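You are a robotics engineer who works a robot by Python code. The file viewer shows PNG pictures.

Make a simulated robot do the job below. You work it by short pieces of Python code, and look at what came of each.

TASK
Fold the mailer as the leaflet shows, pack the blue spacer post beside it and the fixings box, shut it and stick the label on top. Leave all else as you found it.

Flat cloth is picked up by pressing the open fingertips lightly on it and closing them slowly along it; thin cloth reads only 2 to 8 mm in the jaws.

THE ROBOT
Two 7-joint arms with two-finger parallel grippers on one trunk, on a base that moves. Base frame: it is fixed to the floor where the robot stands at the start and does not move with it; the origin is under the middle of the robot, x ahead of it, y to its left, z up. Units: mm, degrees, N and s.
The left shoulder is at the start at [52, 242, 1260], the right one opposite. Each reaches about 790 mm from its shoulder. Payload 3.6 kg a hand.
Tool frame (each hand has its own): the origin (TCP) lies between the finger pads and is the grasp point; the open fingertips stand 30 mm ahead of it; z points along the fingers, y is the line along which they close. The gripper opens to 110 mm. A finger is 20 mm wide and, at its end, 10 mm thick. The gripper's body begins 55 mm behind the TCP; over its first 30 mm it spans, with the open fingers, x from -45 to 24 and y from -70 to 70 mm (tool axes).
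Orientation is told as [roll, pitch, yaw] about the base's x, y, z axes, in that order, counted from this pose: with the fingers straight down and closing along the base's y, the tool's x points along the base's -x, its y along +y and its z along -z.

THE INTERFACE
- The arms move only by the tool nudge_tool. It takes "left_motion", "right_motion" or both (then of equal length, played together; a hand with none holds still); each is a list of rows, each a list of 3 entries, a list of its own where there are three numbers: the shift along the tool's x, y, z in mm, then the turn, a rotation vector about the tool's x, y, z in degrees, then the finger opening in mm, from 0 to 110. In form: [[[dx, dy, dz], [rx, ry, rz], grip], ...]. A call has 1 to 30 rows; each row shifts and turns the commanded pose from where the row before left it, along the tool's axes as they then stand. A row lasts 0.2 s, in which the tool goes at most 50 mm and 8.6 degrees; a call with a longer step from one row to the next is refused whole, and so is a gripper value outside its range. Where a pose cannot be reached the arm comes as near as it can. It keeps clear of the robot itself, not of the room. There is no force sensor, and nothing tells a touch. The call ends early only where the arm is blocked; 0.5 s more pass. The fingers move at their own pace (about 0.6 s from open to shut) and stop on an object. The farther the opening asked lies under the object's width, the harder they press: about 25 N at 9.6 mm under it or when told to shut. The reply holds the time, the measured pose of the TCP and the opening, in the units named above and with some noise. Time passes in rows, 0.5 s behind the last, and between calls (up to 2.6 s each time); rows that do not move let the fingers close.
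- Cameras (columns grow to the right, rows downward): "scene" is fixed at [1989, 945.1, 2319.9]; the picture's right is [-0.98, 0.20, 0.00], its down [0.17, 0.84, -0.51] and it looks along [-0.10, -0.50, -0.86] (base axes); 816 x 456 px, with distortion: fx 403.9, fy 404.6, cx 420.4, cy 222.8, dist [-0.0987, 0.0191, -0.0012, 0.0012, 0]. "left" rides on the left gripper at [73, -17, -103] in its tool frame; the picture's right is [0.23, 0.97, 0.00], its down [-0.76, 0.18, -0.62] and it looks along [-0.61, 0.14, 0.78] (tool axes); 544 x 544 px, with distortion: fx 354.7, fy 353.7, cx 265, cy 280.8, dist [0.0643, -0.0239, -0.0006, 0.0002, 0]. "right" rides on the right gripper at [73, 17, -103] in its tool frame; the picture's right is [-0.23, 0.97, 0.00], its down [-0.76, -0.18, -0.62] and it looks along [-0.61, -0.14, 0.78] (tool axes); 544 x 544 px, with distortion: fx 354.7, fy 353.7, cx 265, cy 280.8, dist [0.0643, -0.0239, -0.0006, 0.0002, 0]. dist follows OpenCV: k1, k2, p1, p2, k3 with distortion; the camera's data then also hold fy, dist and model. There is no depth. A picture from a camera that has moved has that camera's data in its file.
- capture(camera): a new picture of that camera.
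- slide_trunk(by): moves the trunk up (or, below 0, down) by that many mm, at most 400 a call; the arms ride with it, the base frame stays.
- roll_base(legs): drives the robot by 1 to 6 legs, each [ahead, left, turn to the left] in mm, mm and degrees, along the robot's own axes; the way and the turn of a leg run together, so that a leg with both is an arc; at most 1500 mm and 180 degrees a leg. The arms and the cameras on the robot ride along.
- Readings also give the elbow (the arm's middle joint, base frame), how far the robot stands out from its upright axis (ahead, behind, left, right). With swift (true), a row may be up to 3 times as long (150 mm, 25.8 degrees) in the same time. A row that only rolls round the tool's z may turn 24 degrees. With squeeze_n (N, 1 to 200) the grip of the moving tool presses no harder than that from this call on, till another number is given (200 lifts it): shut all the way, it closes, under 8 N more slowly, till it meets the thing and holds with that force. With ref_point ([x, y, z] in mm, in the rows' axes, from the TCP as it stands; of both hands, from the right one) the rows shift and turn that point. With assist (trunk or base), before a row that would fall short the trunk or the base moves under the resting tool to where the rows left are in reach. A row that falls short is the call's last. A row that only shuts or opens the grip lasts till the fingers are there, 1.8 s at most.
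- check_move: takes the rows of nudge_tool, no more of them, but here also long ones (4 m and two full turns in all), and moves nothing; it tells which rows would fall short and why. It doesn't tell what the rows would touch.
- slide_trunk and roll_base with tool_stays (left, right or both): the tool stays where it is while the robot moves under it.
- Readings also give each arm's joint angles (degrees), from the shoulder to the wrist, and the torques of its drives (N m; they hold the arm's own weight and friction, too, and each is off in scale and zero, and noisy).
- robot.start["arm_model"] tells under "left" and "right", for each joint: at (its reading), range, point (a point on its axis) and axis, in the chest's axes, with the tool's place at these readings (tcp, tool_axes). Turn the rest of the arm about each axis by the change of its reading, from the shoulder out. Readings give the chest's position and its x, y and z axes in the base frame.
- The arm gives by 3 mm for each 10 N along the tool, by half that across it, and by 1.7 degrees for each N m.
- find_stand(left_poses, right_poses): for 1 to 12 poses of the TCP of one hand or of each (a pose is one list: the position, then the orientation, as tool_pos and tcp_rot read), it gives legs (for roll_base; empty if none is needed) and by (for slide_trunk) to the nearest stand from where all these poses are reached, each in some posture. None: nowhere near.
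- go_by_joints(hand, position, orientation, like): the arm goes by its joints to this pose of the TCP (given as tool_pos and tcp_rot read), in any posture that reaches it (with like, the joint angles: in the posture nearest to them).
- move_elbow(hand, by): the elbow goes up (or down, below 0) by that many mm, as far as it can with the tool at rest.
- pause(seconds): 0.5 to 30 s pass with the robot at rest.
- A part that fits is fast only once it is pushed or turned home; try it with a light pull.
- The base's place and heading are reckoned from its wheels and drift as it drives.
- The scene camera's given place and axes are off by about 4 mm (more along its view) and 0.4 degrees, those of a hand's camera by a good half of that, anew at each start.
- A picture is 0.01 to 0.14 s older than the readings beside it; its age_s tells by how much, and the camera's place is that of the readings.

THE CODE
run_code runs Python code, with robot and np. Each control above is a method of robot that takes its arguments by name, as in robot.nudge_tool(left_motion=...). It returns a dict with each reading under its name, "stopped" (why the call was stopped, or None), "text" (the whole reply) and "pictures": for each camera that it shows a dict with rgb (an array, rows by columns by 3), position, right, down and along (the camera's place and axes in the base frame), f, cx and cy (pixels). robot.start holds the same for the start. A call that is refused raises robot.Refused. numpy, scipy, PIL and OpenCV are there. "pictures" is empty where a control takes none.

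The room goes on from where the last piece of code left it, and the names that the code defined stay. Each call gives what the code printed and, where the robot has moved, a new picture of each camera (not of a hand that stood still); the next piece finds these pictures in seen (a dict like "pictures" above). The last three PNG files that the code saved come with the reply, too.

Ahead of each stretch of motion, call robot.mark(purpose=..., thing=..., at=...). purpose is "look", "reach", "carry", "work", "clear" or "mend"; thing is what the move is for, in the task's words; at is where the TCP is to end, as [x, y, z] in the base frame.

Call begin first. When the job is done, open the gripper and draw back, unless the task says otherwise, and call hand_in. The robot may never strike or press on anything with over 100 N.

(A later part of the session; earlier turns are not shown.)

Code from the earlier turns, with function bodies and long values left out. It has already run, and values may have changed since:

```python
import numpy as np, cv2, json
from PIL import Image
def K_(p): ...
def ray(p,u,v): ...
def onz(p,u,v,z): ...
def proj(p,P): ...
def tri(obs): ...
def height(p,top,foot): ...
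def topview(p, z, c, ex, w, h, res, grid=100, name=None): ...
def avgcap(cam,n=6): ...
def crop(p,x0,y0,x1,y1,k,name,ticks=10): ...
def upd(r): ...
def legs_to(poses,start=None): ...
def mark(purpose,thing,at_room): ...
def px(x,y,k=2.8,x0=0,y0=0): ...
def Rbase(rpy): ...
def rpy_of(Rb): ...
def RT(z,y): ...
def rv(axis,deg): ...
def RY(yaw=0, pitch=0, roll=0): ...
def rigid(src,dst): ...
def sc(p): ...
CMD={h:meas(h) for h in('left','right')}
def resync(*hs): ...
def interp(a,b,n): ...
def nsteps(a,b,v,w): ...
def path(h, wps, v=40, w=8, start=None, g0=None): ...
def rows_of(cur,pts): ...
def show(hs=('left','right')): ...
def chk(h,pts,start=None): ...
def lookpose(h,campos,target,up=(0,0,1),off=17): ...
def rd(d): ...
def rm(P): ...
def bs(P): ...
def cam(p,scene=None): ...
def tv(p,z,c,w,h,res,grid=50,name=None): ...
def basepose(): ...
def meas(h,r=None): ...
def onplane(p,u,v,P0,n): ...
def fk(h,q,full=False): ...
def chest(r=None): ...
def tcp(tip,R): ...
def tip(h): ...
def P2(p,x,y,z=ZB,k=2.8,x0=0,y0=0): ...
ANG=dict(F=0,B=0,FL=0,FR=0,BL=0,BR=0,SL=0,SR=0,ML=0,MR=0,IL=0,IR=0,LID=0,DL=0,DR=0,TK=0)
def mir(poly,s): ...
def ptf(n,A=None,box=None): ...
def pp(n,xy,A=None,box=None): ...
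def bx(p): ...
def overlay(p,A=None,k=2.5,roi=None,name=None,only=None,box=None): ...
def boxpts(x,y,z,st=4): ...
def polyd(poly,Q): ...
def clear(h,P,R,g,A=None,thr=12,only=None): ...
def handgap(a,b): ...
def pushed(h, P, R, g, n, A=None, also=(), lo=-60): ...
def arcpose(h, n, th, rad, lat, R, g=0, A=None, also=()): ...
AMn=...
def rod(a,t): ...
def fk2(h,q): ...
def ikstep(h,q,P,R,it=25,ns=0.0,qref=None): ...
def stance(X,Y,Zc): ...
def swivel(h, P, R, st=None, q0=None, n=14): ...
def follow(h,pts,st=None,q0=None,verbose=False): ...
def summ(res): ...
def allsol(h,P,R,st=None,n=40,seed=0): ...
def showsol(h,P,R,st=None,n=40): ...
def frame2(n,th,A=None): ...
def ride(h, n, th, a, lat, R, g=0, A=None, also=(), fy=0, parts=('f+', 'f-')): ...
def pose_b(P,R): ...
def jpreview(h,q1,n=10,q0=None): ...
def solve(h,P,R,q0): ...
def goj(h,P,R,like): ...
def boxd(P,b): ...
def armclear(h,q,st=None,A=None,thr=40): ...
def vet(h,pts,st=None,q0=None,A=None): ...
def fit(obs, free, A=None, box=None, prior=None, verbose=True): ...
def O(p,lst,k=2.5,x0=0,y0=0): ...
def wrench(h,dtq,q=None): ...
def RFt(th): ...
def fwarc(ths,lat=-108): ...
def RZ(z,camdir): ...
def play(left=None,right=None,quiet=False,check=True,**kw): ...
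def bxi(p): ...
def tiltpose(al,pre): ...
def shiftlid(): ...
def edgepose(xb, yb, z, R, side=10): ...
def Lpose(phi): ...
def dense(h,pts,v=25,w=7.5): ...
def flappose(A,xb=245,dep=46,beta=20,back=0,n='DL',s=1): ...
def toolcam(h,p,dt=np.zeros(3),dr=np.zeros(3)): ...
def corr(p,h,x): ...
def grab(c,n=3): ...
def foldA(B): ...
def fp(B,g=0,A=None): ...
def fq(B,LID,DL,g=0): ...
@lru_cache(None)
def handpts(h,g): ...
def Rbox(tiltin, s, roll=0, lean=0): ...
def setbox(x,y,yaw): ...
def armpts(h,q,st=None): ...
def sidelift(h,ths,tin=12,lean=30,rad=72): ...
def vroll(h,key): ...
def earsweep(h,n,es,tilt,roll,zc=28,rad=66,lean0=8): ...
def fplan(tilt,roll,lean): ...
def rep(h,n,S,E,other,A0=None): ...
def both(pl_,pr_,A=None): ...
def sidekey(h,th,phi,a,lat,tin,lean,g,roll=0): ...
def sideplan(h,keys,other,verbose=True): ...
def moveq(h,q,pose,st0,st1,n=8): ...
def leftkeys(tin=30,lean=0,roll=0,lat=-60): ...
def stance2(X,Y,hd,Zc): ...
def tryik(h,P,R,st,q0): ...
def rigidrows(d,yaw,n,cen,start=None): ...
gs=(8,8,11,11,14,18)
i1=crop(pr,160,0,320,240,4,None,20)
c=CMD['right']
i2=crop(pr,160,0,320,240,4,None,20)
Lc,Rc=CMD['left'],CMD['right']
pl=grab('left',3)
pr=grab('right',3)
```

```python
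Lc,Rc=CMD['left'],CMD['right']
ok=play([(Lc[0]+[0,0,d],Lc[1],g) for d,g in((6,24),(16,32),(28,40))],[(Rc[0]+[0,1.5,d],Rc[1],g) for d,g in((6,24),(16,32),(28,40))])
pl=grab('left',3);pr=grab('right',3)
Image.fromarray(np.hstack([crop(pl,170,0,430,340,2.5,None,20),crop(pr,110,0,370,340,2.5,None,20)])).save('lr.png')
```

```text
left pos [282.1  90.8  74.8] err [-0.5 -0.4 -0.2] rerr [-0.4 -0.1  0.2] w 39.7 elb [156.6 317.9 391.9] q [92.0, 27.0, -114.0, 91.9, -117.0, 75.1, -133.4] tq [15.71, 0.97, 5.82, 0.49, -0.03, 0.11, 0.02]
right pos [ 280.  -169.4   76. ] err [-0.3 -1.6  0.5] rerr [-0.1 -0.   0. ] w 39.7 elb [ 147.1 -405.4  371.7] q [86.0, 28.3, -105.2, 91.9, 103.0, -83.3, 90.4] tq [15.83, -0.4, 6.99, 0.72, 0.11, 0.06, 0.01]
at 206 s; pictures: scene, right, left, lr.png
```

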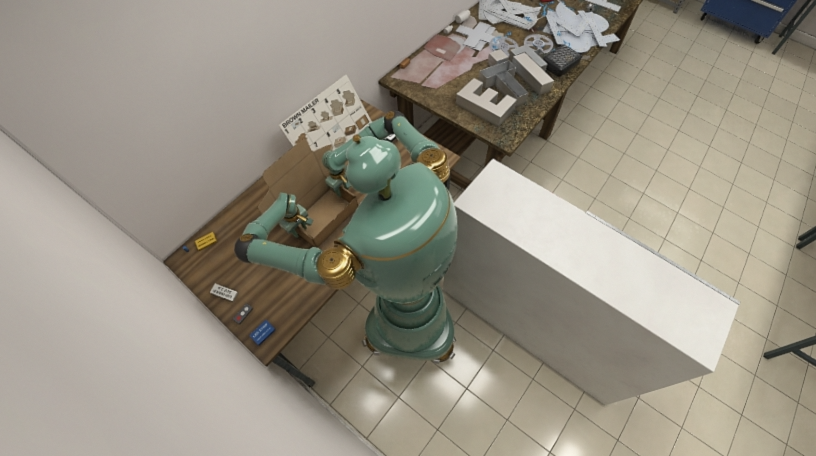

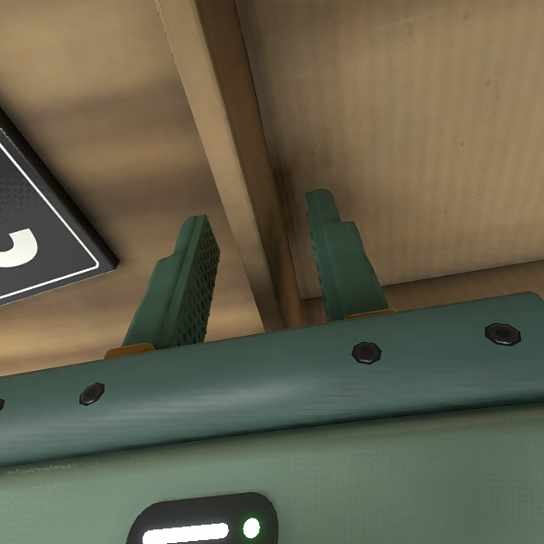

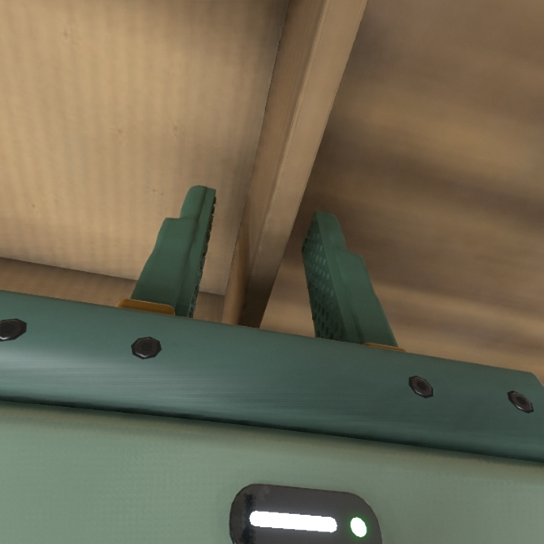

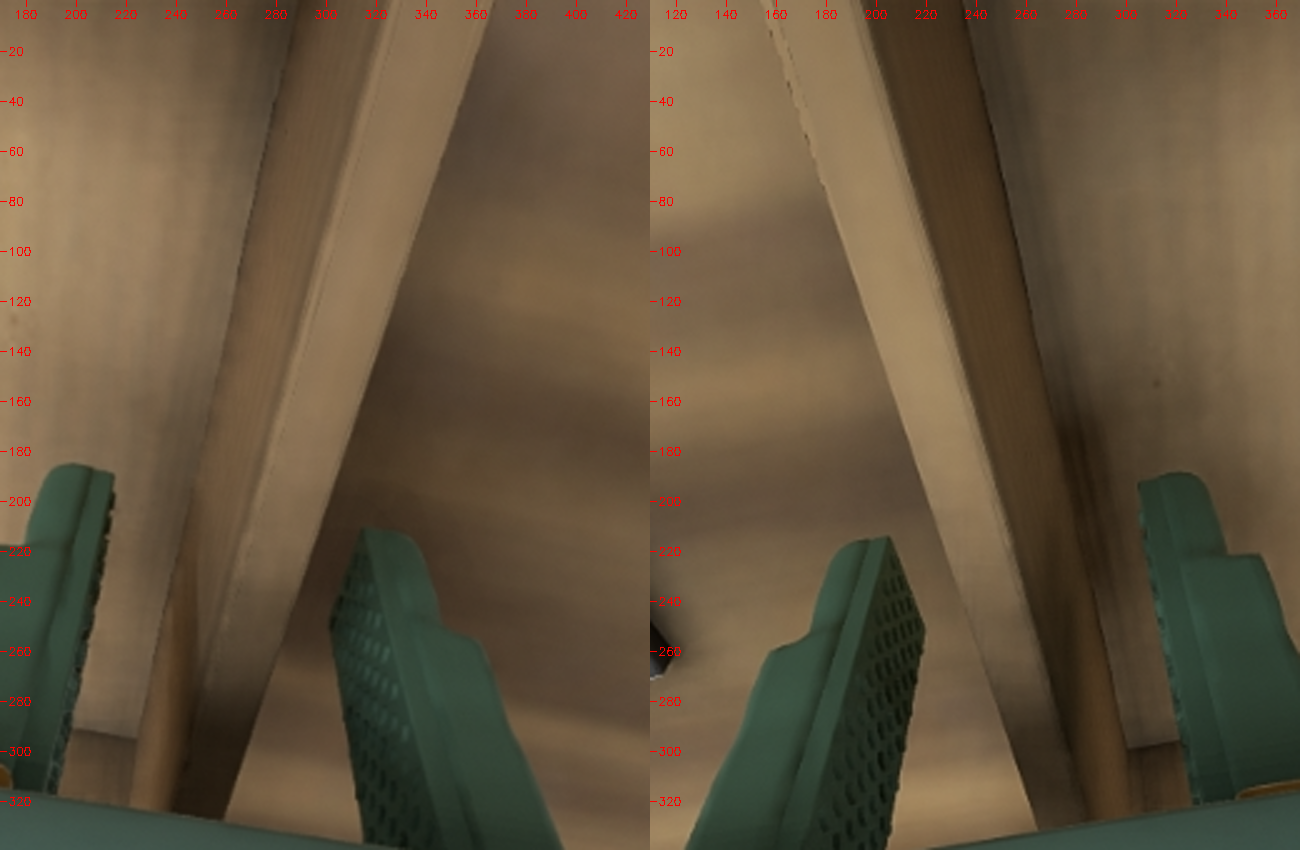

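```python
setbox(280.3,-39.3,0.2)
ANG.update(F=90,B=89,LID=-5)
FL180=rv([0,0,1],180)
def RYt(yaw,pit): return RY(yaw,pit)@FL180
def settle(h,P,R,st,seeds):
    c,C=st;best=[]
    for q in seeds:
        q=np.array(q,float)
        for i in range(10): q,e,p=ikstep(h,q,C.T@(np.array(P,float)-c),C.T@R,12,0.03)
        m=AMn[h];mg=np.minimum(q-m['rg'][:,0],m['rg'][:,1]-q).min()
        if e<1: best.append((q,c+C@p[3],mg))
    return best
print(AMn['left']['at'])
for hd,Yb,zc in((-45,130,390),(-50,150,400),(-50,150,360),(-60,150,400),(-60,180,400),(-60,150,360),(-40,120,360)):
    st=stance2(-196,Yb,hd,zc);print(hd,Yb,zc)
    for P,yaw,pit in(((641,456,18),10,30),((641,456,18),10,38),((600,375,10),-19,30),((280,-40,12),-75,30)):
        o=settle('left',P,RYt(yaw,pit),st,[[40,60,-90,40,-100,30,60],[40,60,-90,40,80,-30,-110]])
        print('    ',P,pit,[(x[0].round().astype(int).tolist(),x[1].round().astype(int).tolist()) for x in o])
```

```text
[  86.6   37.1 -107.4  114.2 -131.1   86.2 -124.5]
-45 130 390
     (641, 456, 18) 30 [([53, 72, -81, 30, -81, 38, 0], [289, 394, 305]), ([48, 72, -70, 30, 112, -40, -159], [286, 396, 300])]
     (641, 456, 18) 38 [([53, 77, -90, 43, -89, 22, 25], [281, 417, 321]), ([50, 77, -85, 43, 100, -23, -144], [279, 418, 319])]
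     (600, 375, 10) 30 [([51, 82, -84, 57, -71, 28, -18], [273, 434, 338])]
     (280, -40, 12) 30 [([71, 57, -100, 114, -155, 52, 34], [316, 308, 298]), ([64, 57, -91, 114, 54, -55, -122], [309, 316, 282])]
-50 150 400
     (641, 456, 18) 30 [([43, 77, -81, 35, -73, 32, 4], [297, 402, 324]), ([38, 77, -71, 35, 119, -34, -157], [295, 404, 320])]
     (641, 456, 18) 38 [([46, 81, -92, 46, -86, 16, 32], [293, 416, 339]), ([44, 81, -89, 46, 102, -17, -139], [293, 417, 338])]
     (600, 375, 10) 30 [([43, 86, -84, 59, -59, 21, -20], [288, 431, 358])]
     (280, -40, 12) 30 [([68, 60, -99, 114, -158, 52, 38], [326, 301, 305]), ([62, 60, -91, 114, 51, -54, -118], [321, 309, 293])]
-50 150 360
     (641, 456, 18) 30 [([51, 86, -85, 47, -81, 34, 12], [294, 423, 321]), ([47, 86, -81, 47, 116, -34, -150], [293, 424, 321])]
     (641, 456, 18) 38 [([52, 89, -91, 55, -97, 21, 38], [287, 434, 332]), ([48, 89, -87, 55, 93, -21, -131], [287, 435, 332])]
     (600, 375, 10) 30 [([54, 92, -90, 67, -70, 25, -12], [281, 445, 347])]
     (280, -40, 12) 30 [([72, 63, -97, 120, -155, 57, 34], [332, 310, 282]), ([64, 63, -87, 120, 57, -60, -119], [326, 318, 266])]
-60 150 400
     (641, 456, 18) 30 [([18, 84, -84, 34, -18, 26, -22], [318, 358, 339]), ([-26, 77, -9, 34, 128, -33, -168], [300, 381, 321])]
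     (641, 456, 18) 38 [([38, 87, -111, 45, 24, 9, -49], [320, 360, 357]), ([20, 88, -91, 45, 16, 9, -43], [319, 363, 356])]
     (600, 375, 10) 30 [([60, 94, -122, 60, 6, 17, -69], [312, 379, 384])]
     (280, -40, 12) 30 [([54, 74, -89, 121, 42, -50, -109], [340, 288, 320])]
-60 180 400
     (641, 456, 18) 30 [([29, 87, -91, 43, -35, 21, -5], [322, 387, 356]), ([8, 87, -67, 43, 150, -22, -171], [320, 390, 354])]
     (641, 456, 18) 38 [([32, 89, -97, 52, -48, 4, 20], [320, 393, 367]), ([23, 89, -88, 52, 133, -4, -157], [320, 393, 367])]
     (600, 375, 10) 30 [([62, 95, -118, 64, -17, 13, -46], [313, 409, 386]), ([145, 122, -143, 64, 88, -49, -171], [242, 454, 271])]
     (280, -40, 12) 30 [([61, 69, -93, 117, -162, 52, 44], [344, 290, 315]), ([57, 69, -89, 117, 45, -52, -110], [342, 294, 310])]
-60 150 360
     (641, 456, 18) 30 [([49, 93, -111, 45, -27, 24, -14], [318, 370, 344]), ([94, 97, -144, 45, 143, -28, -170], [308, 385, 335])]
     (641, 456, 18) 38 [([-16, 97, -61, 54, -128, -10, 117], [327, 353, 361]), ([-16, 97, -62, 54, 46, 10, -67], [327, 353, 361])]
     (600, 375, 10) 30 [([74, 103, -121, 66, -41, 20, -35], [291, 409, 363])]
     (280, -40, 12) 30 [([60, 78, -89, 128, -160, 54, 41], [344, 297, 302]), ([56, 78, -84, 128, 49, -55, -111], [342, 300, 298])]
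-40 120 360
     (641, 456, 18) 30 [([65, 71, -85, 34, -92, 43, 3], [280, 408, 289]), ([60, 71, -75, 34, 105, -45, -154], [278, 410, 283])]
     (641, 456, 18) 38 [([64, 76, -90, 46, -101, 30, 25], [268, 432, 300]), ([59, 76, -83, 46, 92, -31, -140], [266, 434, 296])]
     (600, 375, 10) 30 [([63, 80, -87, 59, -84, 35, -14], [259, 449, 312])]
     (280, -40, 12) 30 [([77, 54, -101, 116, -150, 56, 29], [310, 317, 279]), ([67, 54, -89, 116, 61, -61, -126], [300, 327, 253])]
at 206 s; pictures: none, as the robot has not moved
```

```python
resync()
Lc,Rc=CMD['left'],CMD['right']
Ri=RY(0,12)@rv([0,0,1],-90)
print('cam dir',Ri[:,0])
mid=np.array([235,285,175.])
Rs=interp(Lc,(mid,Ri),11)
pL=path('left',[(Lc[0]+[0,0,62],Rs[1][1],50),(Lc[0]+[-18,60,88],Rs[4][1],50),(mid,Ri,50)],v=35,w=8.5)
pR=path('right',[(Rc[0]+[-10,0,80],None,40)],v=30)
print(len(pL),vet('left',pL));
for x in pL: 
    c=clear('left',*x,thr=20)
    if c: print(x[0],c)
res=follow('left',pL);q=res[-1][4];st0=chest()
for t in(.25,.5,.75,1):
    st=stance2(-196,-38+168*t,-45*t,434);c,C=st
    q,e,p=ikstep('left',q,C.T@(mid-c),C.T@Ri,25,0.03);print(t,e,q.round(),(c+C@p[3]).round(),armclear('left',q,st,thr=80))
```

```text
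cam dir [-0. -1. -0.]
11 maxerr 0.0 margin 23 (j4) elbY 329..486 elbZ 410..433 qend [  98.   70. -106.  121. -131.   83.  -60.] {'LID': 59, 'DL': 59, 'wall': -8}
[282.1  90.8 105.8] {'f-:ML': 17.0, 'f-:IL': 17.0}
0.25 2.2465084761595813e-13 [  98.   83. -108.  131. -136.   86.  -51.] [ 34. 517. 425.] {'wall': -39}
0.5 3.308649041373054e-13 [  97.   96. -108.  141. -142.   89.  -45.] [ 68. 537. 423.] {'wall': -59}
0.75 40.58588594306685 [  94.  108. -108.  144. -146.   91.  -39.] [ 96. 550. 426.] {'wall': -72}
1 102.2107724591011 [  89.  122. -108.  144. -149.   89.  -33.] [114. 557. 441.] {'wall': -74}
at 206 s; pictures: none, as the robot has not moved
```

```python
def carrypath(G,Rg,Pl,Rp_,via,v=45):
    Rs=interp((G,Rg),(Pl,Rp_),10)
    wps=[(G+[-15,0,45],Rg,0)]+[(np.array(p,float),Rs[i][1] if np.isscalar(i) else i,0) for p,i in via]+[(Pl,Rp_,0)]
    return path('left',wps,start=(G,Rg),v=v,w=8.5)
for hd,Yb,zc in((-45,130,390),(-45,90,370),(-45,60,350),(-35,90,340),(-55,100,380)):
    st=stance2(-196,Yb,hd,zc);print(hd,Yb,zc)
    G=np.array([641,456,18.]);Rg=RYt(12,33)
    o=settle('left',G,Rg,st,[[50,72,-81,30,-81,38,0]])
    if not o: print('  no reach');continue
    for nm,Rp_,via in(('a',RYt(-75,30),[((440,290,130),3),((310,200,150),7),((280,40,150),9)]),('b',RYt(-40,20),[((440,290,150),RYt(-10,15)),((310,200,160),RYt(-30,0)),((280,40,150),9)]),('c',RYt(-60,15),[((440,280,140),RYt(-20,10)),((305,190,140),RYt(-60,-5)),((280,60,140),RYt(-60,5))])):
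        pts=carrypath(G,Rg,np.array([280,-20,15.]),Rp_,via)
        print('  ',nm,o[0][0].round(),vet('left',pts,st,o[0][0]))
```

```text
-45 130 390
   a [ 52.  75. -83.  37. -87.  32.  13.] maxerr 0.0 margin 1 (j4) elbY 350..518 elbZ 253..466 qend [  46.   60.  -71.  117. -156.   61.   17.] {'wall': -40, 'hand:back': 19, 'IL': 14}
   b [ 52.  75. -83.  37. -87.  32.  13.] maxerr 8.5 margin 0 (j5) elbY 292..503 elbZ 264..427 qend [  61.   52.  -85.  116. -164.   87.   50.] {'wall': -25, 'hand:back': 19, 'DL': 45, 'IL': 47}
   c [ 52.  75. -83.  37. -87.  32.  13.] maxerr 0.0 margin 8 (j5) elbY 304..494 elbZ 250..416 qend [  54.   53.  -74.  113. -156.   86.   21.] {'wall': -16, 'hand:back': 19, 'DL': 42, 'LID': 58, 'TK': 59, 'IL': 49}
-45 90 370
   a [ 49.  76. -78.  31. -77.  35.  -2.] maxerr 6.0 margin 0 (j4) elbY 354..475 elbZ 242..507 qend [  33.   66.  -56.  125. -155.   63.   12.] {'hand:back': 19, 'wall': 3, 'IL': 14}
   b [ 49.  76. -78.  31. -77.  35.  -2.] maxerr 24.2 margin 0 (j5) elbY 299..468 elbZ 245..454 qend [  53.   60.  -74.  125. -164.   91.   45.] {'hand:back': 19, 'wall': 10, 'DL': 51, 'IL': 46}
   c [ 49.  76. -78.  31. -77.  35.  -2.] maxerr 0.0 margin 4 (j5) elbY 310..462 elbZ 220..438 qend [  40.   58.  -57.  121. -160.   92.   14.] {'hand:back': 19, 'wall': 16, 'DL': 42, 'LID': 58, 'TK': 59, 'IL': 49}
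-45 60 350
   a [ 48.  77. -74.  25. -70.  40. -14.] maxerr 20.2 margin 0 (j4) elbY 356..434 elbZ 234..517 qend [  17.   71.  -38.  130. -153.   64.    8.] {'hand:back': 19, 'wall': 44, 'IL': 14}
   b [ 48.  77. -74.  25. -70.  40. -14.] maxerr 32.3 margin 0 (j4) elbY 305..432 elbZ 223..483 qend [  40.   65.  -59.  131. -164.   95.   39.] {'hand:back': 19, 'wall': 46, 'DL': 60, 'IL': 46}
   c [ 48.  77. -74.  25. -70.  40. -14.] maxerr 0.0 margin 2 (j5) elbY 312..429 elbZ 193..466 qend [  27.   60.  -39.  128. -162.   99.    7.] {'hand:back': 19, 'wall': 49, 'DL': 42, 'LID': 58, 'TK': 59, 'IL': 49}
-35 90 340
   a [ 70.  67. -85.  33. -99.  44.   4.] maxerr 0.0 margin 3 (j4) elbY 353..534 elbZ 243..362 qend [  68.   57.  -87.  121. -148.   62.   15.] {'wall': -56, 'hand:back': 19, 'IL': 14}
   b [ 70.  67. -85.  33. -99.  44.   4.] maxerr 0.0 margin 6 (j5) elbY 297..501 elbZ 251..341 qend [  77.   48.  -94.  120. -158.   88.   48.] {'wall': -23, 'hand:back': 19, 'DL': 50, 'IL': 47}
   c [ 70.  67. -85.  33. -99.  44.   4.] maxerr 0.0 margin 16 (j4) elbY 306..492 elbZ 242..338 qend [  73.   49.  -86.  116. -148.   86.   20.] {'wall': -14, 'hand:back': 19, 'DL': 42, 'LID': 58, 'TK': 59, 'IL': 49}
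-55 100 380
   a [ 23.  83. -81.  31. -29.  27. -19.] maxerr 41.4 margin 0 (j4) elbY 148..379 elbZ 356..590 qend [-57. 133.   1. 129.  -4. -39. -43.] {'hand:back': 19, 'TK': 25, 'IL': 14, 'LID': 44, 'DL': 45}
   b [ 23.  83. -81.  31. -29.  27. -19.] maxerr 76.1 margin 0 (j2) elbY 100..366 elbZ 356..620 qend [-58. 141.   9. 129.  37. -48. -31.] {'hand:back': 19, 'TK': 31, 'IL': 47}
   c [ 23.  83. -81.  31. -29.  27. -19.] maxerr 35.7 margin 0 (j2) elbY 170..366 elbZ 356..608 qend [ -59.  127.   17.  126. -151.   43.   79.] {'hand:back': 19, 'DL': 42, 'TK': 20, 'LID': 43, 'IL': 49}
at 206 s; pictures: none, as the robot has not moved
```

```python
ps=grab('scene',6)
im=crop(ps,330,200,480,380,6,None,20)
bxp=basepose();a=np.radians(np.arange(0,361,6))
for z_,r_,col in((84,150,(255,255,0)),(84,190,(255,0,255)),(0,130,(0,255,255))):
    P=np.c_[bxp[0]+r_*np.cos(a),bxp[1]+r_*np.sin(a),np.full(len(a),z_)]
    uv=((proj(ps,P)-[330,200]+.5)*6).astype(np.int32);cv2.polylines(im,[uv],False,col,1,cv2.LINE_AA)
Image.fromarray(im).save('s.png')
for z_ in(84,150,286):
  for ang in(0,-45):
    d=np.array([np.cos(np.radians(ang)),np.sin(np.radians(ang)),0]);R=RY(ang,-50)@rv([0,0,1],90)
    last=None
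    for rad in(260,220,200,180,160,140,120,100):
        tp=np.array([bxp[0],bxp[1],z_])+d*rad
        t=chk('right',path('right',[(tcp(tp+d*120,R),R,0),(tcp(tp,R),R,0)],v=60,w=15))
        if not t.startswith('every'): print(z_,ang,rad,t[:200]);break
    else: print(z_,ang,'all ok')
```

```text
84 0 260 right hand would fall short: row 7, 8, 9 (row 7: joint 5, 7 at its end (1 is at the shoulder); short by 19.0 mm and 12.0 degrees; another posture of the arm reaches the last pose; with assist the robo
84 -45 220 right hand would fall short: row 12 (row 12: joint 3, 7 at its end (1 is at the shoulder); short by 33.0 mm and 1.0 degrees; another posture of the arm reaches the last pose; with assist the robot loo
150 0 260 right hand would fall short: row 6, 7, 8, 9 (row 6: joint 5, 7 at its end (1 is at the shoulder); short by 12.0 mm and 7.0 degrees; another posture of the arm reaches the last pose; with assist the ro
150 -45 260 right hand would fall short: row 11, 12 (row 11: joint 3, 5, 7 at its end (1 is at the shoulder); short by 57.0 mm and 1.0 degrees; another posture of the arm reaches the last pose; with assist the ro
286 0 260 right hand would fall short: row 5, 6, 7, 8, 9 (row 5: joint 5, 7 at its end (1 is at the shoulder); short by 23.0 mm and 8.0 degrees; another posture of the arm reaches the last pose; with assist the
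286 -45 260 right hand would fall short: row 8, 9, 10, 11, 12 (row 8: joint 5, 7 at its end (1 is at the shoulder); short by 26.0 mm and 11.0 degrees; another posture of the arm reaches the last pose; with assist
at 206 s; pictures: scene, s.png
```

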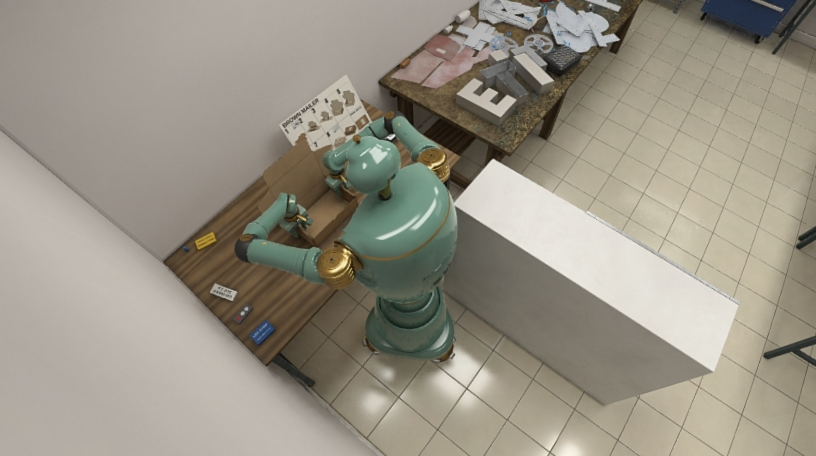

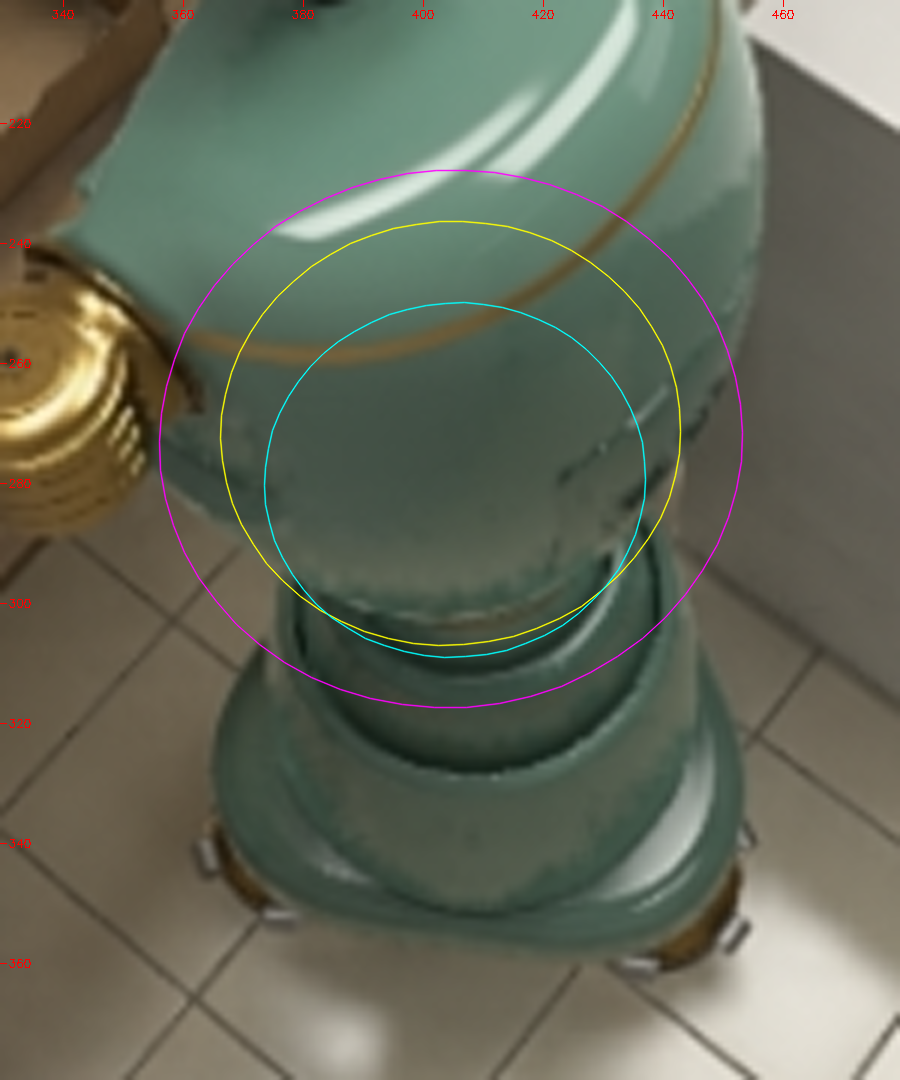

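```python
stI=stance2(-210,85,-45,362)
Lc=CMD['left']
# wait pose above the mailer's left part, hand already turning toward the pick orientation
Rw=RY(0,0)@rv([0,0,1],-85)
W1=np.array([275,110,165.])
pL=path('left',[(Lc[0]+[0,0,62],interp(Lc,(W1,Rw),10)[2][1],50),(W1,Rw,50)],v=35,w=8.5)
print(len(pL),vet('left',pL),[c for c in(clear('left',*x,thr=15) for x in pL) if c])
q=follow('left',pL)[-1][4]
for t in(.25,.5,.75,1):
    st=stance2(-196-14*t,-38+123*t,-45*t,434);c,C=st
    q,e,p=ikstep('left',q,C.T@(W1-c),C.T@Rw,25,0.03);print(t,round(e),q.round(),(c+C@p[3]).round(),armclear('left',q,st,thr=80))
q,e=moveq('left',q,(W1,Rw),st,stI);print(q.round(),e,armclear('left',q,stI,thr=80))
G=np.array([641,456,18.]);Rg=RYt(15,38)
H1=G-95*Rg[:,2]
out=path('left',[((320,225,130),RYt(-65,-3),50),((450,300,120),RYt(-20,15),50),(H1,Rg,50),(G,Rg,50)],start=(W1,Rw),v=45,w=8.5)
res=follow('left',out,stI,q)
for r_,x in zip(res,out): print(x[0].round(),round(r_[0]),r_[4].round(),r_[3].round(),armclear('left',r_[4],stI,thr=40),clear('left',*x,thr=30))
```

```text
10 maxerr 0.0 margin 35 (j3) elbY 323..357 elbZ 404..423 qend [  96.   35. -102.  101. -121.   92.  -56.] {'LID': 55, 'TK': 59, 'DL': 55} [{'f-:ML': 14.5, 'f-:IL': 14.4}]
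0.25 0 [  95.   46. -103.  110. -123.   92.  -47.] [177. 374. 420.] {'LID': 76, 'TK': 73, 'DL': 77}
0.5 0 [  95.   59. -103.  118. -125.   93.  -40.] [213. 385. 421.] {'LID': 76, 'TK': 73, 'DL': 77}
0.75 0 [  94.   71. -104.  125. -127.   93.  -34.] [241. 390. 421.] {'LID': 76, 'TK': 73, 'DL': 77}
1 0 [  94.   84. -105.  131. -129.   93.  -30.] [261. 391. 423.] {'LID': 76, 'TK': 73, 'DL': 77}
[ 104.   88.  -97.  135. -125.  108.  -37.] 3.349865684273526e-13 {'wall': 79, 'LID': 76, 'TK': 73, 'DL': 77}
[286. 139. 156.] 0 [ 103.   93.  -98.  135. -127.  108.  -36.] [238. 422. 357.] {} {}
[298. 168. 148.] 0 [ 102.   98.  -99.  133. -128.  107.  -35.] [219. 440. 354.] {'wall': 38} {'body:DL': 25.5}
[309. 196. 139.] 0 [ 101.  103. -100.  131. -128.  107.  -33.] [201. 456. 352.] {'wall': 22} {'body:DL': 29.2, 'cam:DL': 12.5}
[320. 225. 130.] 0 [ 101.  106. -101.  128. -129.  106.  -32.] [184. 467. 351.] {'wall': 11} {'cam:DL': 0.1}
[342. 238. 128.] 0 [ 102.  108. -102.  124. -128.  102.  -28.] [176. 473. 348.] {'wall': 5} {'cam:DL': 1.0}
[363. 250. 127.] 0 [ 104.  110. -103.  120. -128.   99.  -24.] [170. 476. 344.] {'wall': 2} {}
[385. 262. 125.] 0 [ 106.  111. -105.  117. -127.   95.  -19.] [166. 478. 340.] {'wall': 0} {}
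[407. 275. 123.] 0 [ 108.  111. -106.  113. -127.   92.  -15.] [163. 479. 336.] {'wall': -1} {}
[428. 288. 122.] 0 [ 110.  111. -108.  109. -127.   89.   -9.] [163. 479. 332.] {'wall': -1} {}
[450. 300. 120.] 0 [ 113.  111. -110.  105. -127.   85.   -4.] [164. 478. 328.] {'wall': 0} {}
[477. 328. 115.] 0 [ 114.  112. -112.  100. -129.   79.    1.] [162. 479. 323.] {'wall': -1} {}
[504. 356. 109.] 0 [ 117.  112. -115.   95. -130.   74.    7.] [164. 477. 318.] {'wall': 1} {}
[531. 385. 104.] 0 [ 120.  111. -119.   88. -132.   67.   13.] [169. 473. 315.] {'wall': 5} {}
[558. 413.  98.] 0 [ 122.  109. -123.   81. -133.   60.   21.] [179. 466. 313.] {'wall': 12} {}
[585. 441.  93.] 0 [ 125.  105. -130.   73. -133.   52.   30.] [195. 456. 315.] {'wall': 22} {}
[603. 446.  68.] 0 [ 126.   97. -143.   63. -119.   40.   33.] [223. 434. 328.] {} {}
[622. 451.  43.] 0 [ 105.   85. -145.   50.  -85.   23.   29.] [263. 391. 341.] {} {'f+:table': 15.7, 'f-:table': 15.7}
[641. 456.  18.] 0 [  74.   74. -127.   30.  -45.   23.   -1.] [282. 351. 300.] {} {'f+:table': -9.3, 'f-:table': -9.3}
at 206 s; pictures: none, as the robot has not moved
```

```python
stI=stance2(-210,58,-45,362)
def report(h,pts,st,q0,every=1,thr=25):
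    res=follow(h,pts,st,q0)
    for i,(r_,x) in enumerate(zip(res,pts)):
        if i%every==0 or i==len(pts)-1: print(x[0].round(),round(r_[0]),r_[4].round(),r_[3].round(),armclear(h,r_[4],st,thr=thr),clear(h,*x,thr=thr))
    return res
G=np.array([641,456,26.]);Rg=RYt(20,40)
o=settle('left',G,Rg,stI,[[50,72,-81,30,-81,38,0]]);print(o)
Pl=np.array([280,-110,26.]);Rpl=RYt(-90,40)
def carry(G,Rg,Pl,Rpl,pit):
    return path('left',[(G-50*Rg[:,2]+[0,0,10],Rg,0),((480,330,110),RYt(-35,pit),0),((335,215,135),RYt(-85,pit),0),((285,90,140),Rpl,0),(Pl+[0,30,80],Rpl,0),(Pl,Rpl,0)],start=(G,Rg),v=45,w=8.5)
res=report('left',carry(G,Rg,Pl,Rpl,40),stI,o[0][0])
```

```text
[(array([ 49.6,  75.2, -79.6,  26.3, -80.4,  29.2,  10.1]), array([271.1, 334.9, 283. ]), np.float64(24.297856358565795))]
[626. 451.  50.] 0 [ 54.  86. -86.  46. -97.  28.  32.] [255. 372. 326.] {} {'f+:table': 23.2, 'f-:table': 23.2}
[611. 445.  74.] 0 [  56.   93.  -86.   58. -109.   31.   42.] [239. 394. 352.] {} {}
[592. 429.  79.] 0 [  55.   98.  -87.   68. -108.   26.   41.] [223. 409. 371.] {} {}
[573. 412.  85.] 0 [  55.  103.  -88.   75. -105.   21.   36.] [209. 420. 387.] {} {}
[555. 396.  90.] 0 [ 56. 106. -89.  81. -97.  17.  26.] [196. 429. 400.] {} {}
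[536. 379.  95.] 0 [ 58. 109. -92.  86. -85.  15.   9.] [183. 437. 408.] {} {}
[517. 363. 100.] 0 [ 65. 112. -96.  90. -75.  17. -10.] [166. 448. 406.] {} {}
[499. 346. 105.] 0 [ 73. 115. -99.  94. -70.  21. -26.] [149. 458. 401.] {'wall': 20} {}
[480. 330. 110.] 0 [  78.  117. -101.   97.  -67.   27.  -38.] [135. 466. 394.] {'wall': 12} {}
[456. 311. 114.] 0 [  81.  120. -102.  101.  -66.   31.  -49.] [121. 472. 391.] {'wall': 6} {}
[432. 292. 118.] 0 [  83.  122. -103.  104.  -65.   36.  -58.] [110. 476. 388.] {'wall': 2} {}
[408. 272. 122.] 0 [  85.  123. -102.  108.  -65.   41.  -66.] [102. 478. 387.] {'wall': 0} {}
[383. 253. 127.] 0 [  85.  124. -102.  111.  -65.   45.  -73.] [ 98. 480. 388.] {'wall': -2} {}
[359. 234. 131.] 0 [  85.  124. -101.  114.  -66.   50.  -79.] [ 96. 480. 389.] {'wall': -2} {}
[335. 215. 135.] 0 [  84.  124. -100.  118.  -66.   53.  -84.] [ 98. 479. 391.] {'wall': -1} {}
[318. 173. 137.] 0 [ 82. 122. -98. 124. -70.  47. -74.] [113. 474. 394.] {'wall': 4} {}
[302. 132. 138.] 0 [ 79. 117. -95. 130. -76.  42. -62.] [135. 465. 396.] {'wall': 13} {'body:DL': 24.7}
[285.  90. 140.] 0 [ 75. 112. -91. 134. -85.  39. -47.] [163. 451. 393.] {} {'f+:ML': 23.6, 'f+:IL': 23.6, 'f-:ML': 23.6, 'f-:IL': 23.6}
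[284.  48. 132.] 0 [ 73. 103. -88. 134. -97.  37. -31.] [201. 428. 379.] {} {}
[282.   5. 123.] 0 [  72.   94.  -86.  133. -109.   39.  -17.] [235. 398. 359.] {} {}
[281. -38. 114.] 0 [  73.   85.  -86.  131. -118.   42.   -7.] [263. 363. 338.] {} {}
[280. -80. 106.] 0 [  73.   76.  -86.  127. -125.   45.   -1.] [285. 324. 319.] {} {}
[280. -95.  66.] 0 [  69.   71.  -88.  122. -131.   41.    3.] [292. 303. 300.] {} {}
[ 280. -110.   26.] 0 [  65.   66.  -89.  116. -135.   37.    7.] [295. 281. 278.] {} {'f+:floor': -0.8, 'f+:table': -0.9, 'f-:floor': -0.8, 'f-:table': -0.9}
at 206 s; pictures: none, as the robot has not moved
```

```python
stI=stance2(-210,42,-48,362)
Rw=RYt(-90,25);W1=np.array([280,70,160.])
Lc,Rc=CMD['left'],CMD['right']
Rs=interp(Lc,(W1,Rw),12)
pL=path('left',[(Lc[0]+[0,0,62],Rs[2][1],50),(W1,Rw,50)],v=35,w=8.5)
pR=path('right',[(Rc[0]+[-15,0,110],None,40)],v=25)
print(len(pL),vet('left',pL),[c for c in(clear('left',*x,thr=15) for x in pL) if c],min(handgap(x,pR[min(i,len(pR)-1)]) for i,x in enumerate(pL)))
q=follow('left',pL)[-1][4]
for t in(.33,.66,1):
    st=stance2(-196-14*t,-38+80*t,-48*t,434);c,C=st
    q,e,p=ikstep('left',q,C.T@(W1-c),C.T@Rw,25,0.03);print(t,round(e),q.round(),(c+C@p[3]).round(),armclear('left',q,st,thr=60))
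q,e=moveq('left',q,(W1,Rw),st,stI);print(q.round(),e)
G=np.array([641,456,28.]);Rg=RYt(22,44)
def outpath(G,Rg,pit,g,back=95):
    return [((300,170,140),RYt(-90,pit-4),g),((360,235,130),RYt(-75,pit),g),((480,325,112),RYt(-35,pit),g),(G-back*Rg[:,2],Rg,g)]
out=path('left',outpath(G,Rg,44,50)+[(G,Rg,50)],start=(W1,Rw),v=45,w=8.5)
res=report('left',out,stI,q,2)
print(len(out))
```

```text
12 maxerr 0.0 margin 35 (j3) elbY 326..384 elbZ 376..415 qend [  84.   41.  -91.  101. -107.   72.  -54.] {'LID': 52, 'TK': 53, 'DL': 51} [] 125
0.33 0 [  81.   61.  -91.  114. -111.   67.  -42.] [157. 407. 386.] {}
0.66 0 [  78.   82.  -91.  126. -113.   60.  -33.] [189. 414. 409.] {}
1 0 [  73.  105.  -94.  134. -111.   50.  -27.] [205. 404. 451.] {}
[  79.  112.  -82.  139. -103.   63.  -35.] 2.5552433616147014e-13
[287. 103. 153.] 0 [ 80. 120. -89. 136. -92.  55. -48.] [143. 436. 401.] {} {}
[300. 170. 140.] 0 [  86.  131. -101.  126.  -71.   54.  -83.] [ 86. 457. 390.] {'wall': 21} {}
[360. 235. 130.] 0 [  92.  132. -106.  112.  -63.   54.  -88.] [ 74. 460. 371.] {'wall': 18} {}
[408. 271. 123.] 0 [  92.  131. -108.  105.  -61.   44.  -75.] [ 83. 459. 369.] {'wall': 19} {}
[456. 307. 116.] 0 [  90.  127. -108.   99.  -61.   33.  -60.] [103. 453. 374.] {'wall': 25} {}
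[494. 340. 110.] 0 [  81.  122. -107.   94.  -61.   19.  -37.] [130. 442. 393.] {} {}
[523. 371. 105.] 0 [ 52. 116. -95.  91. -59.   1.  -5.] [180. 408. 438.] {} {}
[551. 401. 101.] 0 [ 12. 114. -74.  85. -35. -10.   5.] [237. 351. 459.] {} {}
[580. 431.  96.] 0 [-20. 114. -55.  74. -11.  -8.   8.] [278. 301. 445.] {} {}
[621. 448.  51.] 0 [-54. 103. -20.  50. -14.   3.   2.] [288. 308. 364.] {} {'f+:table': 24.8, 'f-:table': 24.8}
[641. 456.  28.] 110 [-66. 100.   6.  39. -11.  11. -10.] [285. 312. 347.] {} {'f+:table': 2.0, 'f-:table': 2.0}
20
at 206 s; pictures: none, as the robot has not moved
```

```python
q0I=q
G=np.array([641,456,26.]);Rg=RYt(22,40)
for p2,p3 in((25,18),(25,25),(20,10)):
    out=path('left',[((297,170,140),RYt(-88,25),50),((365,238,130),RYt(-70,p2),50),((490,335,118),RYt(-25,p3),50),(G-90*Rg[:,2]+[15,5,5],RYt(18,34),50),(G,Rg,50)],start=(W1,Rw),v=45,w=8.5)
    print(p2,p3,len(out));res=report('left',out,stI,q0I,2)
```

```text
25 18 20
[286. 103. 153.] 0 [ 78. 118. -85. 137. -98.  61. -43.] [154. 430. 403.] {} {}
[297. 170. 140.] 0 [ 78. 127. -91. 132. -90.  59. -60.] [108. 447. 414.] {} {}
[342. 215. 133.] 0 [ 80. 128. -94. 122. -87.  57. -59.] [103. 449. 411.] {} {}
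[386. 254. 128.] 0 [ 80. 126. -95. 113. -87.  56. -52.] [112. 447. 408.] {} {}
[428. 286. 124.] 0 [ 78. 123. -93. 104. -89.  56. -40.] [132. 440. 407.] {} {}
[469. 319. 120.] 0 [ 76. 118. -92.  94. -91.  58. -28.] [158. 429. 403.] {} {}
[509. 352. 115.] 0 [ 75. 113. -93.  84. -93.  55. -16.] [178. 419. 395.] {} {}
[546. 387. 109.] 0 [ 77. 109. -96.  75. -95.  49.  -2.] [194. 409. 384.] {} {}
[584. 422. 103.] 0 [ 77. 103. -99.  64. -97.  43.  12.] [218. 392. 371.] {} {}
[622. 448.  63.] 0 [  76.   90. -113.   44.  -78.   29.   17.] [260. 347. 340.] {} {}
[641. 456.  26.] 1 [  52.   73. -111.   14.  -33.   29.  -10.] [282. 291. 269.] {} {'f+:table': -0.9, 'f-:table': -0.9}
25 25 20
[286. 103. 153.] 0 [ 78. 118. -85. 137. -98.  61. -43.] [154. 430. 403.] {} {}
[297. 170. 140.] 0 [ 78. 127. -91. 132. -90.  59. -60.] [108. 447. 414.] {} {}
[342. 215. 133.] 0 [ 80. 128. -94. 122. -87.  57. -59.] [103. 449. 411.] {} {}
[386. 254. 128.] 0 [ 80. 127. -95. 113. -86.  55. -53.] [109. 448. 406.] {} {}
[428. 286. 124.] 0 [ 80. 124. -96. 105. -88.  52. -40.] [122. 444. 402.] {} {}
[469. 319. 120.] 0 [ 80. 120. -96.  96. -90.  50. -27.] [142. 437. 398.] {} {}
[509. 352. 115.] 0 [ 79. 116. -97.  87. -93.  48. -14.] [163. 427. 391.] {} {}
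[546. 387. 109.] 0 [ 79. 111. -98.  77. -96.  44.   1.] [185. 415. 383.] {} {}
[584. 422. 103.] 0 [  79.  104. -100.   65.  -98.   42.   14.] [215. 395. 370.] {} {}
[622. 448.  63.] 0 [  78.   90. -115.   44.  -78.   29.   17.] [260. 347. 340.] {} {}
[641. 456.  26.] 1 [  53.   73. -112.   14.  -32.   29.  -10.] [282. 291. 269.] {} {'f+:table': -0.9, 'f-:table': -0.9}
20 10 20
[286. 103. 153.] 0 [ 78. 118. -85. 137. -98.  61. -43.] [154. 430. 403.] {} {}
[297. 170. 140.] 0 [ 78. 127. -91. 132. -90.  59. -60.] [108. 447. 414.] {} {}
[342. 215. 133.] 0 [ 77. 127. -92. 122. -90.  59. -56.] [111. 446. 416.] {} {}
[386. 254. 128.] 0 [ 76. 124. -91. 113. -91.  61. -49.] [126. 441. 416.] {} {}
[428. 286. 124.] 0 [ 74. 120. -89. 103. -93.  63. -38.] [149. 431. 412.] {} {}
[469. 319. 120.] 0 [ 71. 114. -87.  90. -94.  67. -30.] [177. 418. 405.] {} {}
[509. 352. 115.] 0 [ 72. 110. -88.  80. -95.  65. -20.] [194. 408. 395.] {} {}
[546. 387. 109.] 0 [ 74. 107. -93.  72. -95.  55.  -5.] [203. 402. 384.] {} {}
[584. 422. 103.] 0 [ 76. 103. -97.  62. -96.  45.  11.] [221. 389. 371.] {} {}
[622. 448.  63.] 0 [  75.   90. -112.   44.  -78.   29.   17.] [260. 347. 340.] {} {}
[641. 456.  26.] 1 [  52.   73. -109.   14.  -34.   29.  -10.] [282. 291. 269.] {} {'f+:table': -0.9, 'f-:table': -0.9}
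at 206 s; pictures: none, as the robot has not moved
```

```python
mark('reach','blue spacer post',W1)
ok=play(pL,pR)
pl=grab('left',2);overlay(pl,name='l.png',k=2)
pr=grab('right',2);overlay(pr,name='r.png',k=2)
print(legs_to([(-207,44,-48)]))
```

```text
left pos [278.7  73.8 158.8] err [-1.3  3.8 -1.2] rerr [0.1 0.  0.2] w 49.6 elb [113.  388.  377.3] q [84.5, 41.6, -91.5, 101.3, -107.3, 71.6, -53.6] tq [14.42, 1.17, 6.94, 1.01, 0.25, -0.17, -0.06]
right pos [ 263.1 -168.9  186.8] err [-1.9  0.5  0.8] rerr [-0.   0.1  0. ] w 39.7 elb [ 143.7 -427.2  439.8] q [99.7, 32.5, -103.7, 104.2, 116.9, -92.7, 98.9] tq [15.64, -0.61, 7.75, -0.17, -0.01, 0.03, -0.02]
[[-44.07053248786543, 72.88564877580686, -48.07]]
at 209 s; pictures: scene, right, left, l.png, r.png
```

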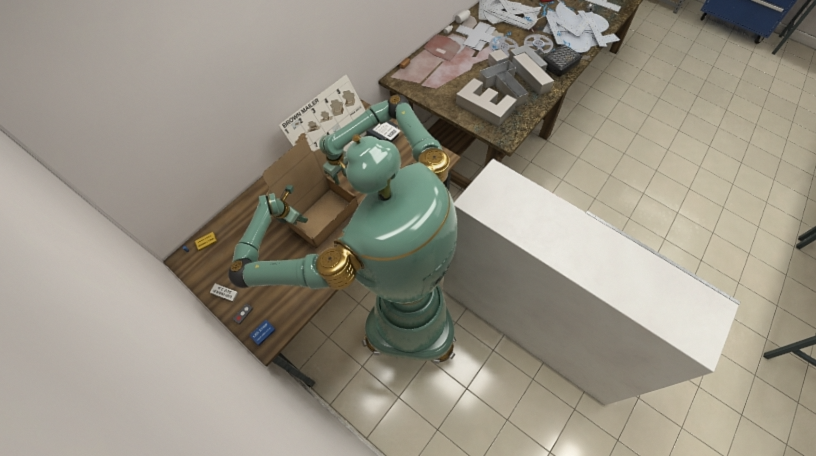

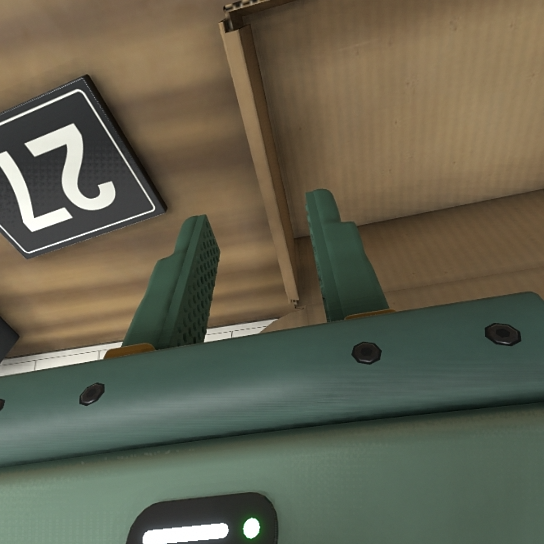

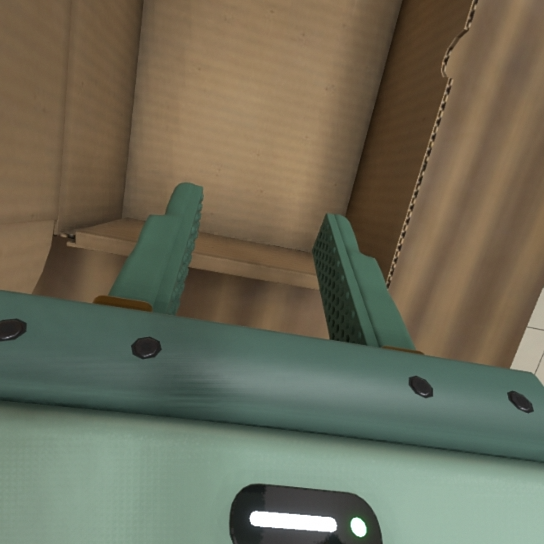

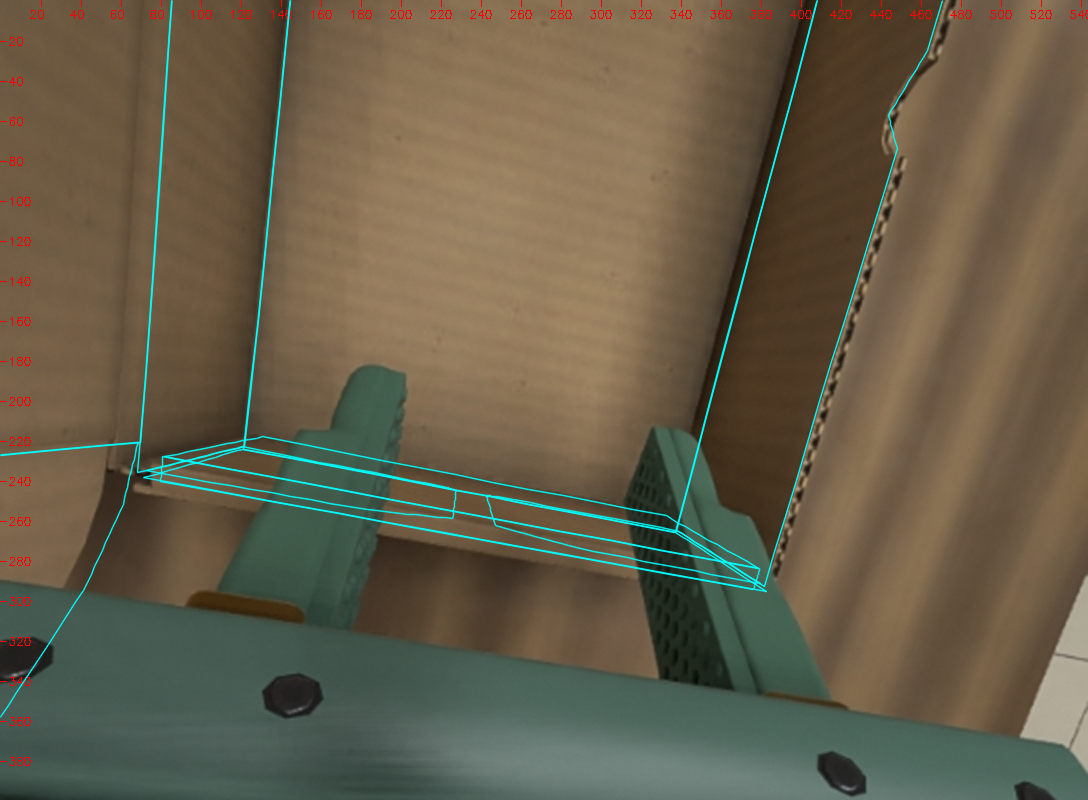

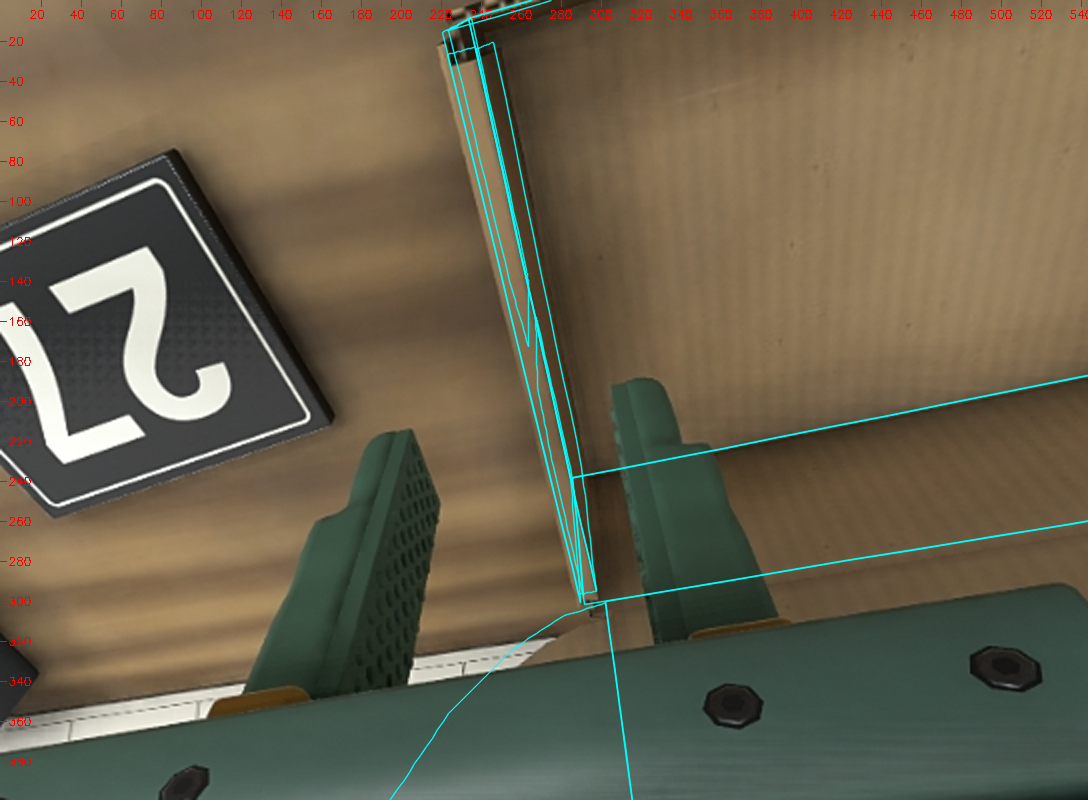

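```python
r=upd(robot.roll_base(legs=legs_to([(-209,44,-48)]),tool_stays='left'));print(basepose(),r['stands out'])
show();resync()
ps=grab('scene',3);crop(ps,250,110,510,380,4,'s.png',20)
```

```text
(np.float64(-211.2355961821338), np.float64(43.06339770723662), np.float64(-49.73)) [514.0, 305.0, 612.0, 453.0]
left pos [280.3  54.7 159.2] err [  0.3 -15.3  -0.8] rerr [ 0.2  0.1 -2. ] w 49.6 elb [213.2 389.  451.4] q [72.0, 107.1, -92.6, 135.5, -110.4, 48.9, -27.8] tq [1.3, 5.41, 4.82, 1.46, 0.03, -0.37, -0.01]
right pos [ -10.7 -395.   185. ] err [-275.7 -225.6   -1. ] rerr [ -0.  -0. -50.] w 39.7 elb [-283.3 -471.9  435.1] q [100.4, 32.6, -103.6, 104.4, 117.5, -93.1, 99.1] tq [15.03, -0.23, 7.7, -0.85, 0.04, -0.03, -0.02]
at 217 s; pictures: scene, right, left, s.png
```

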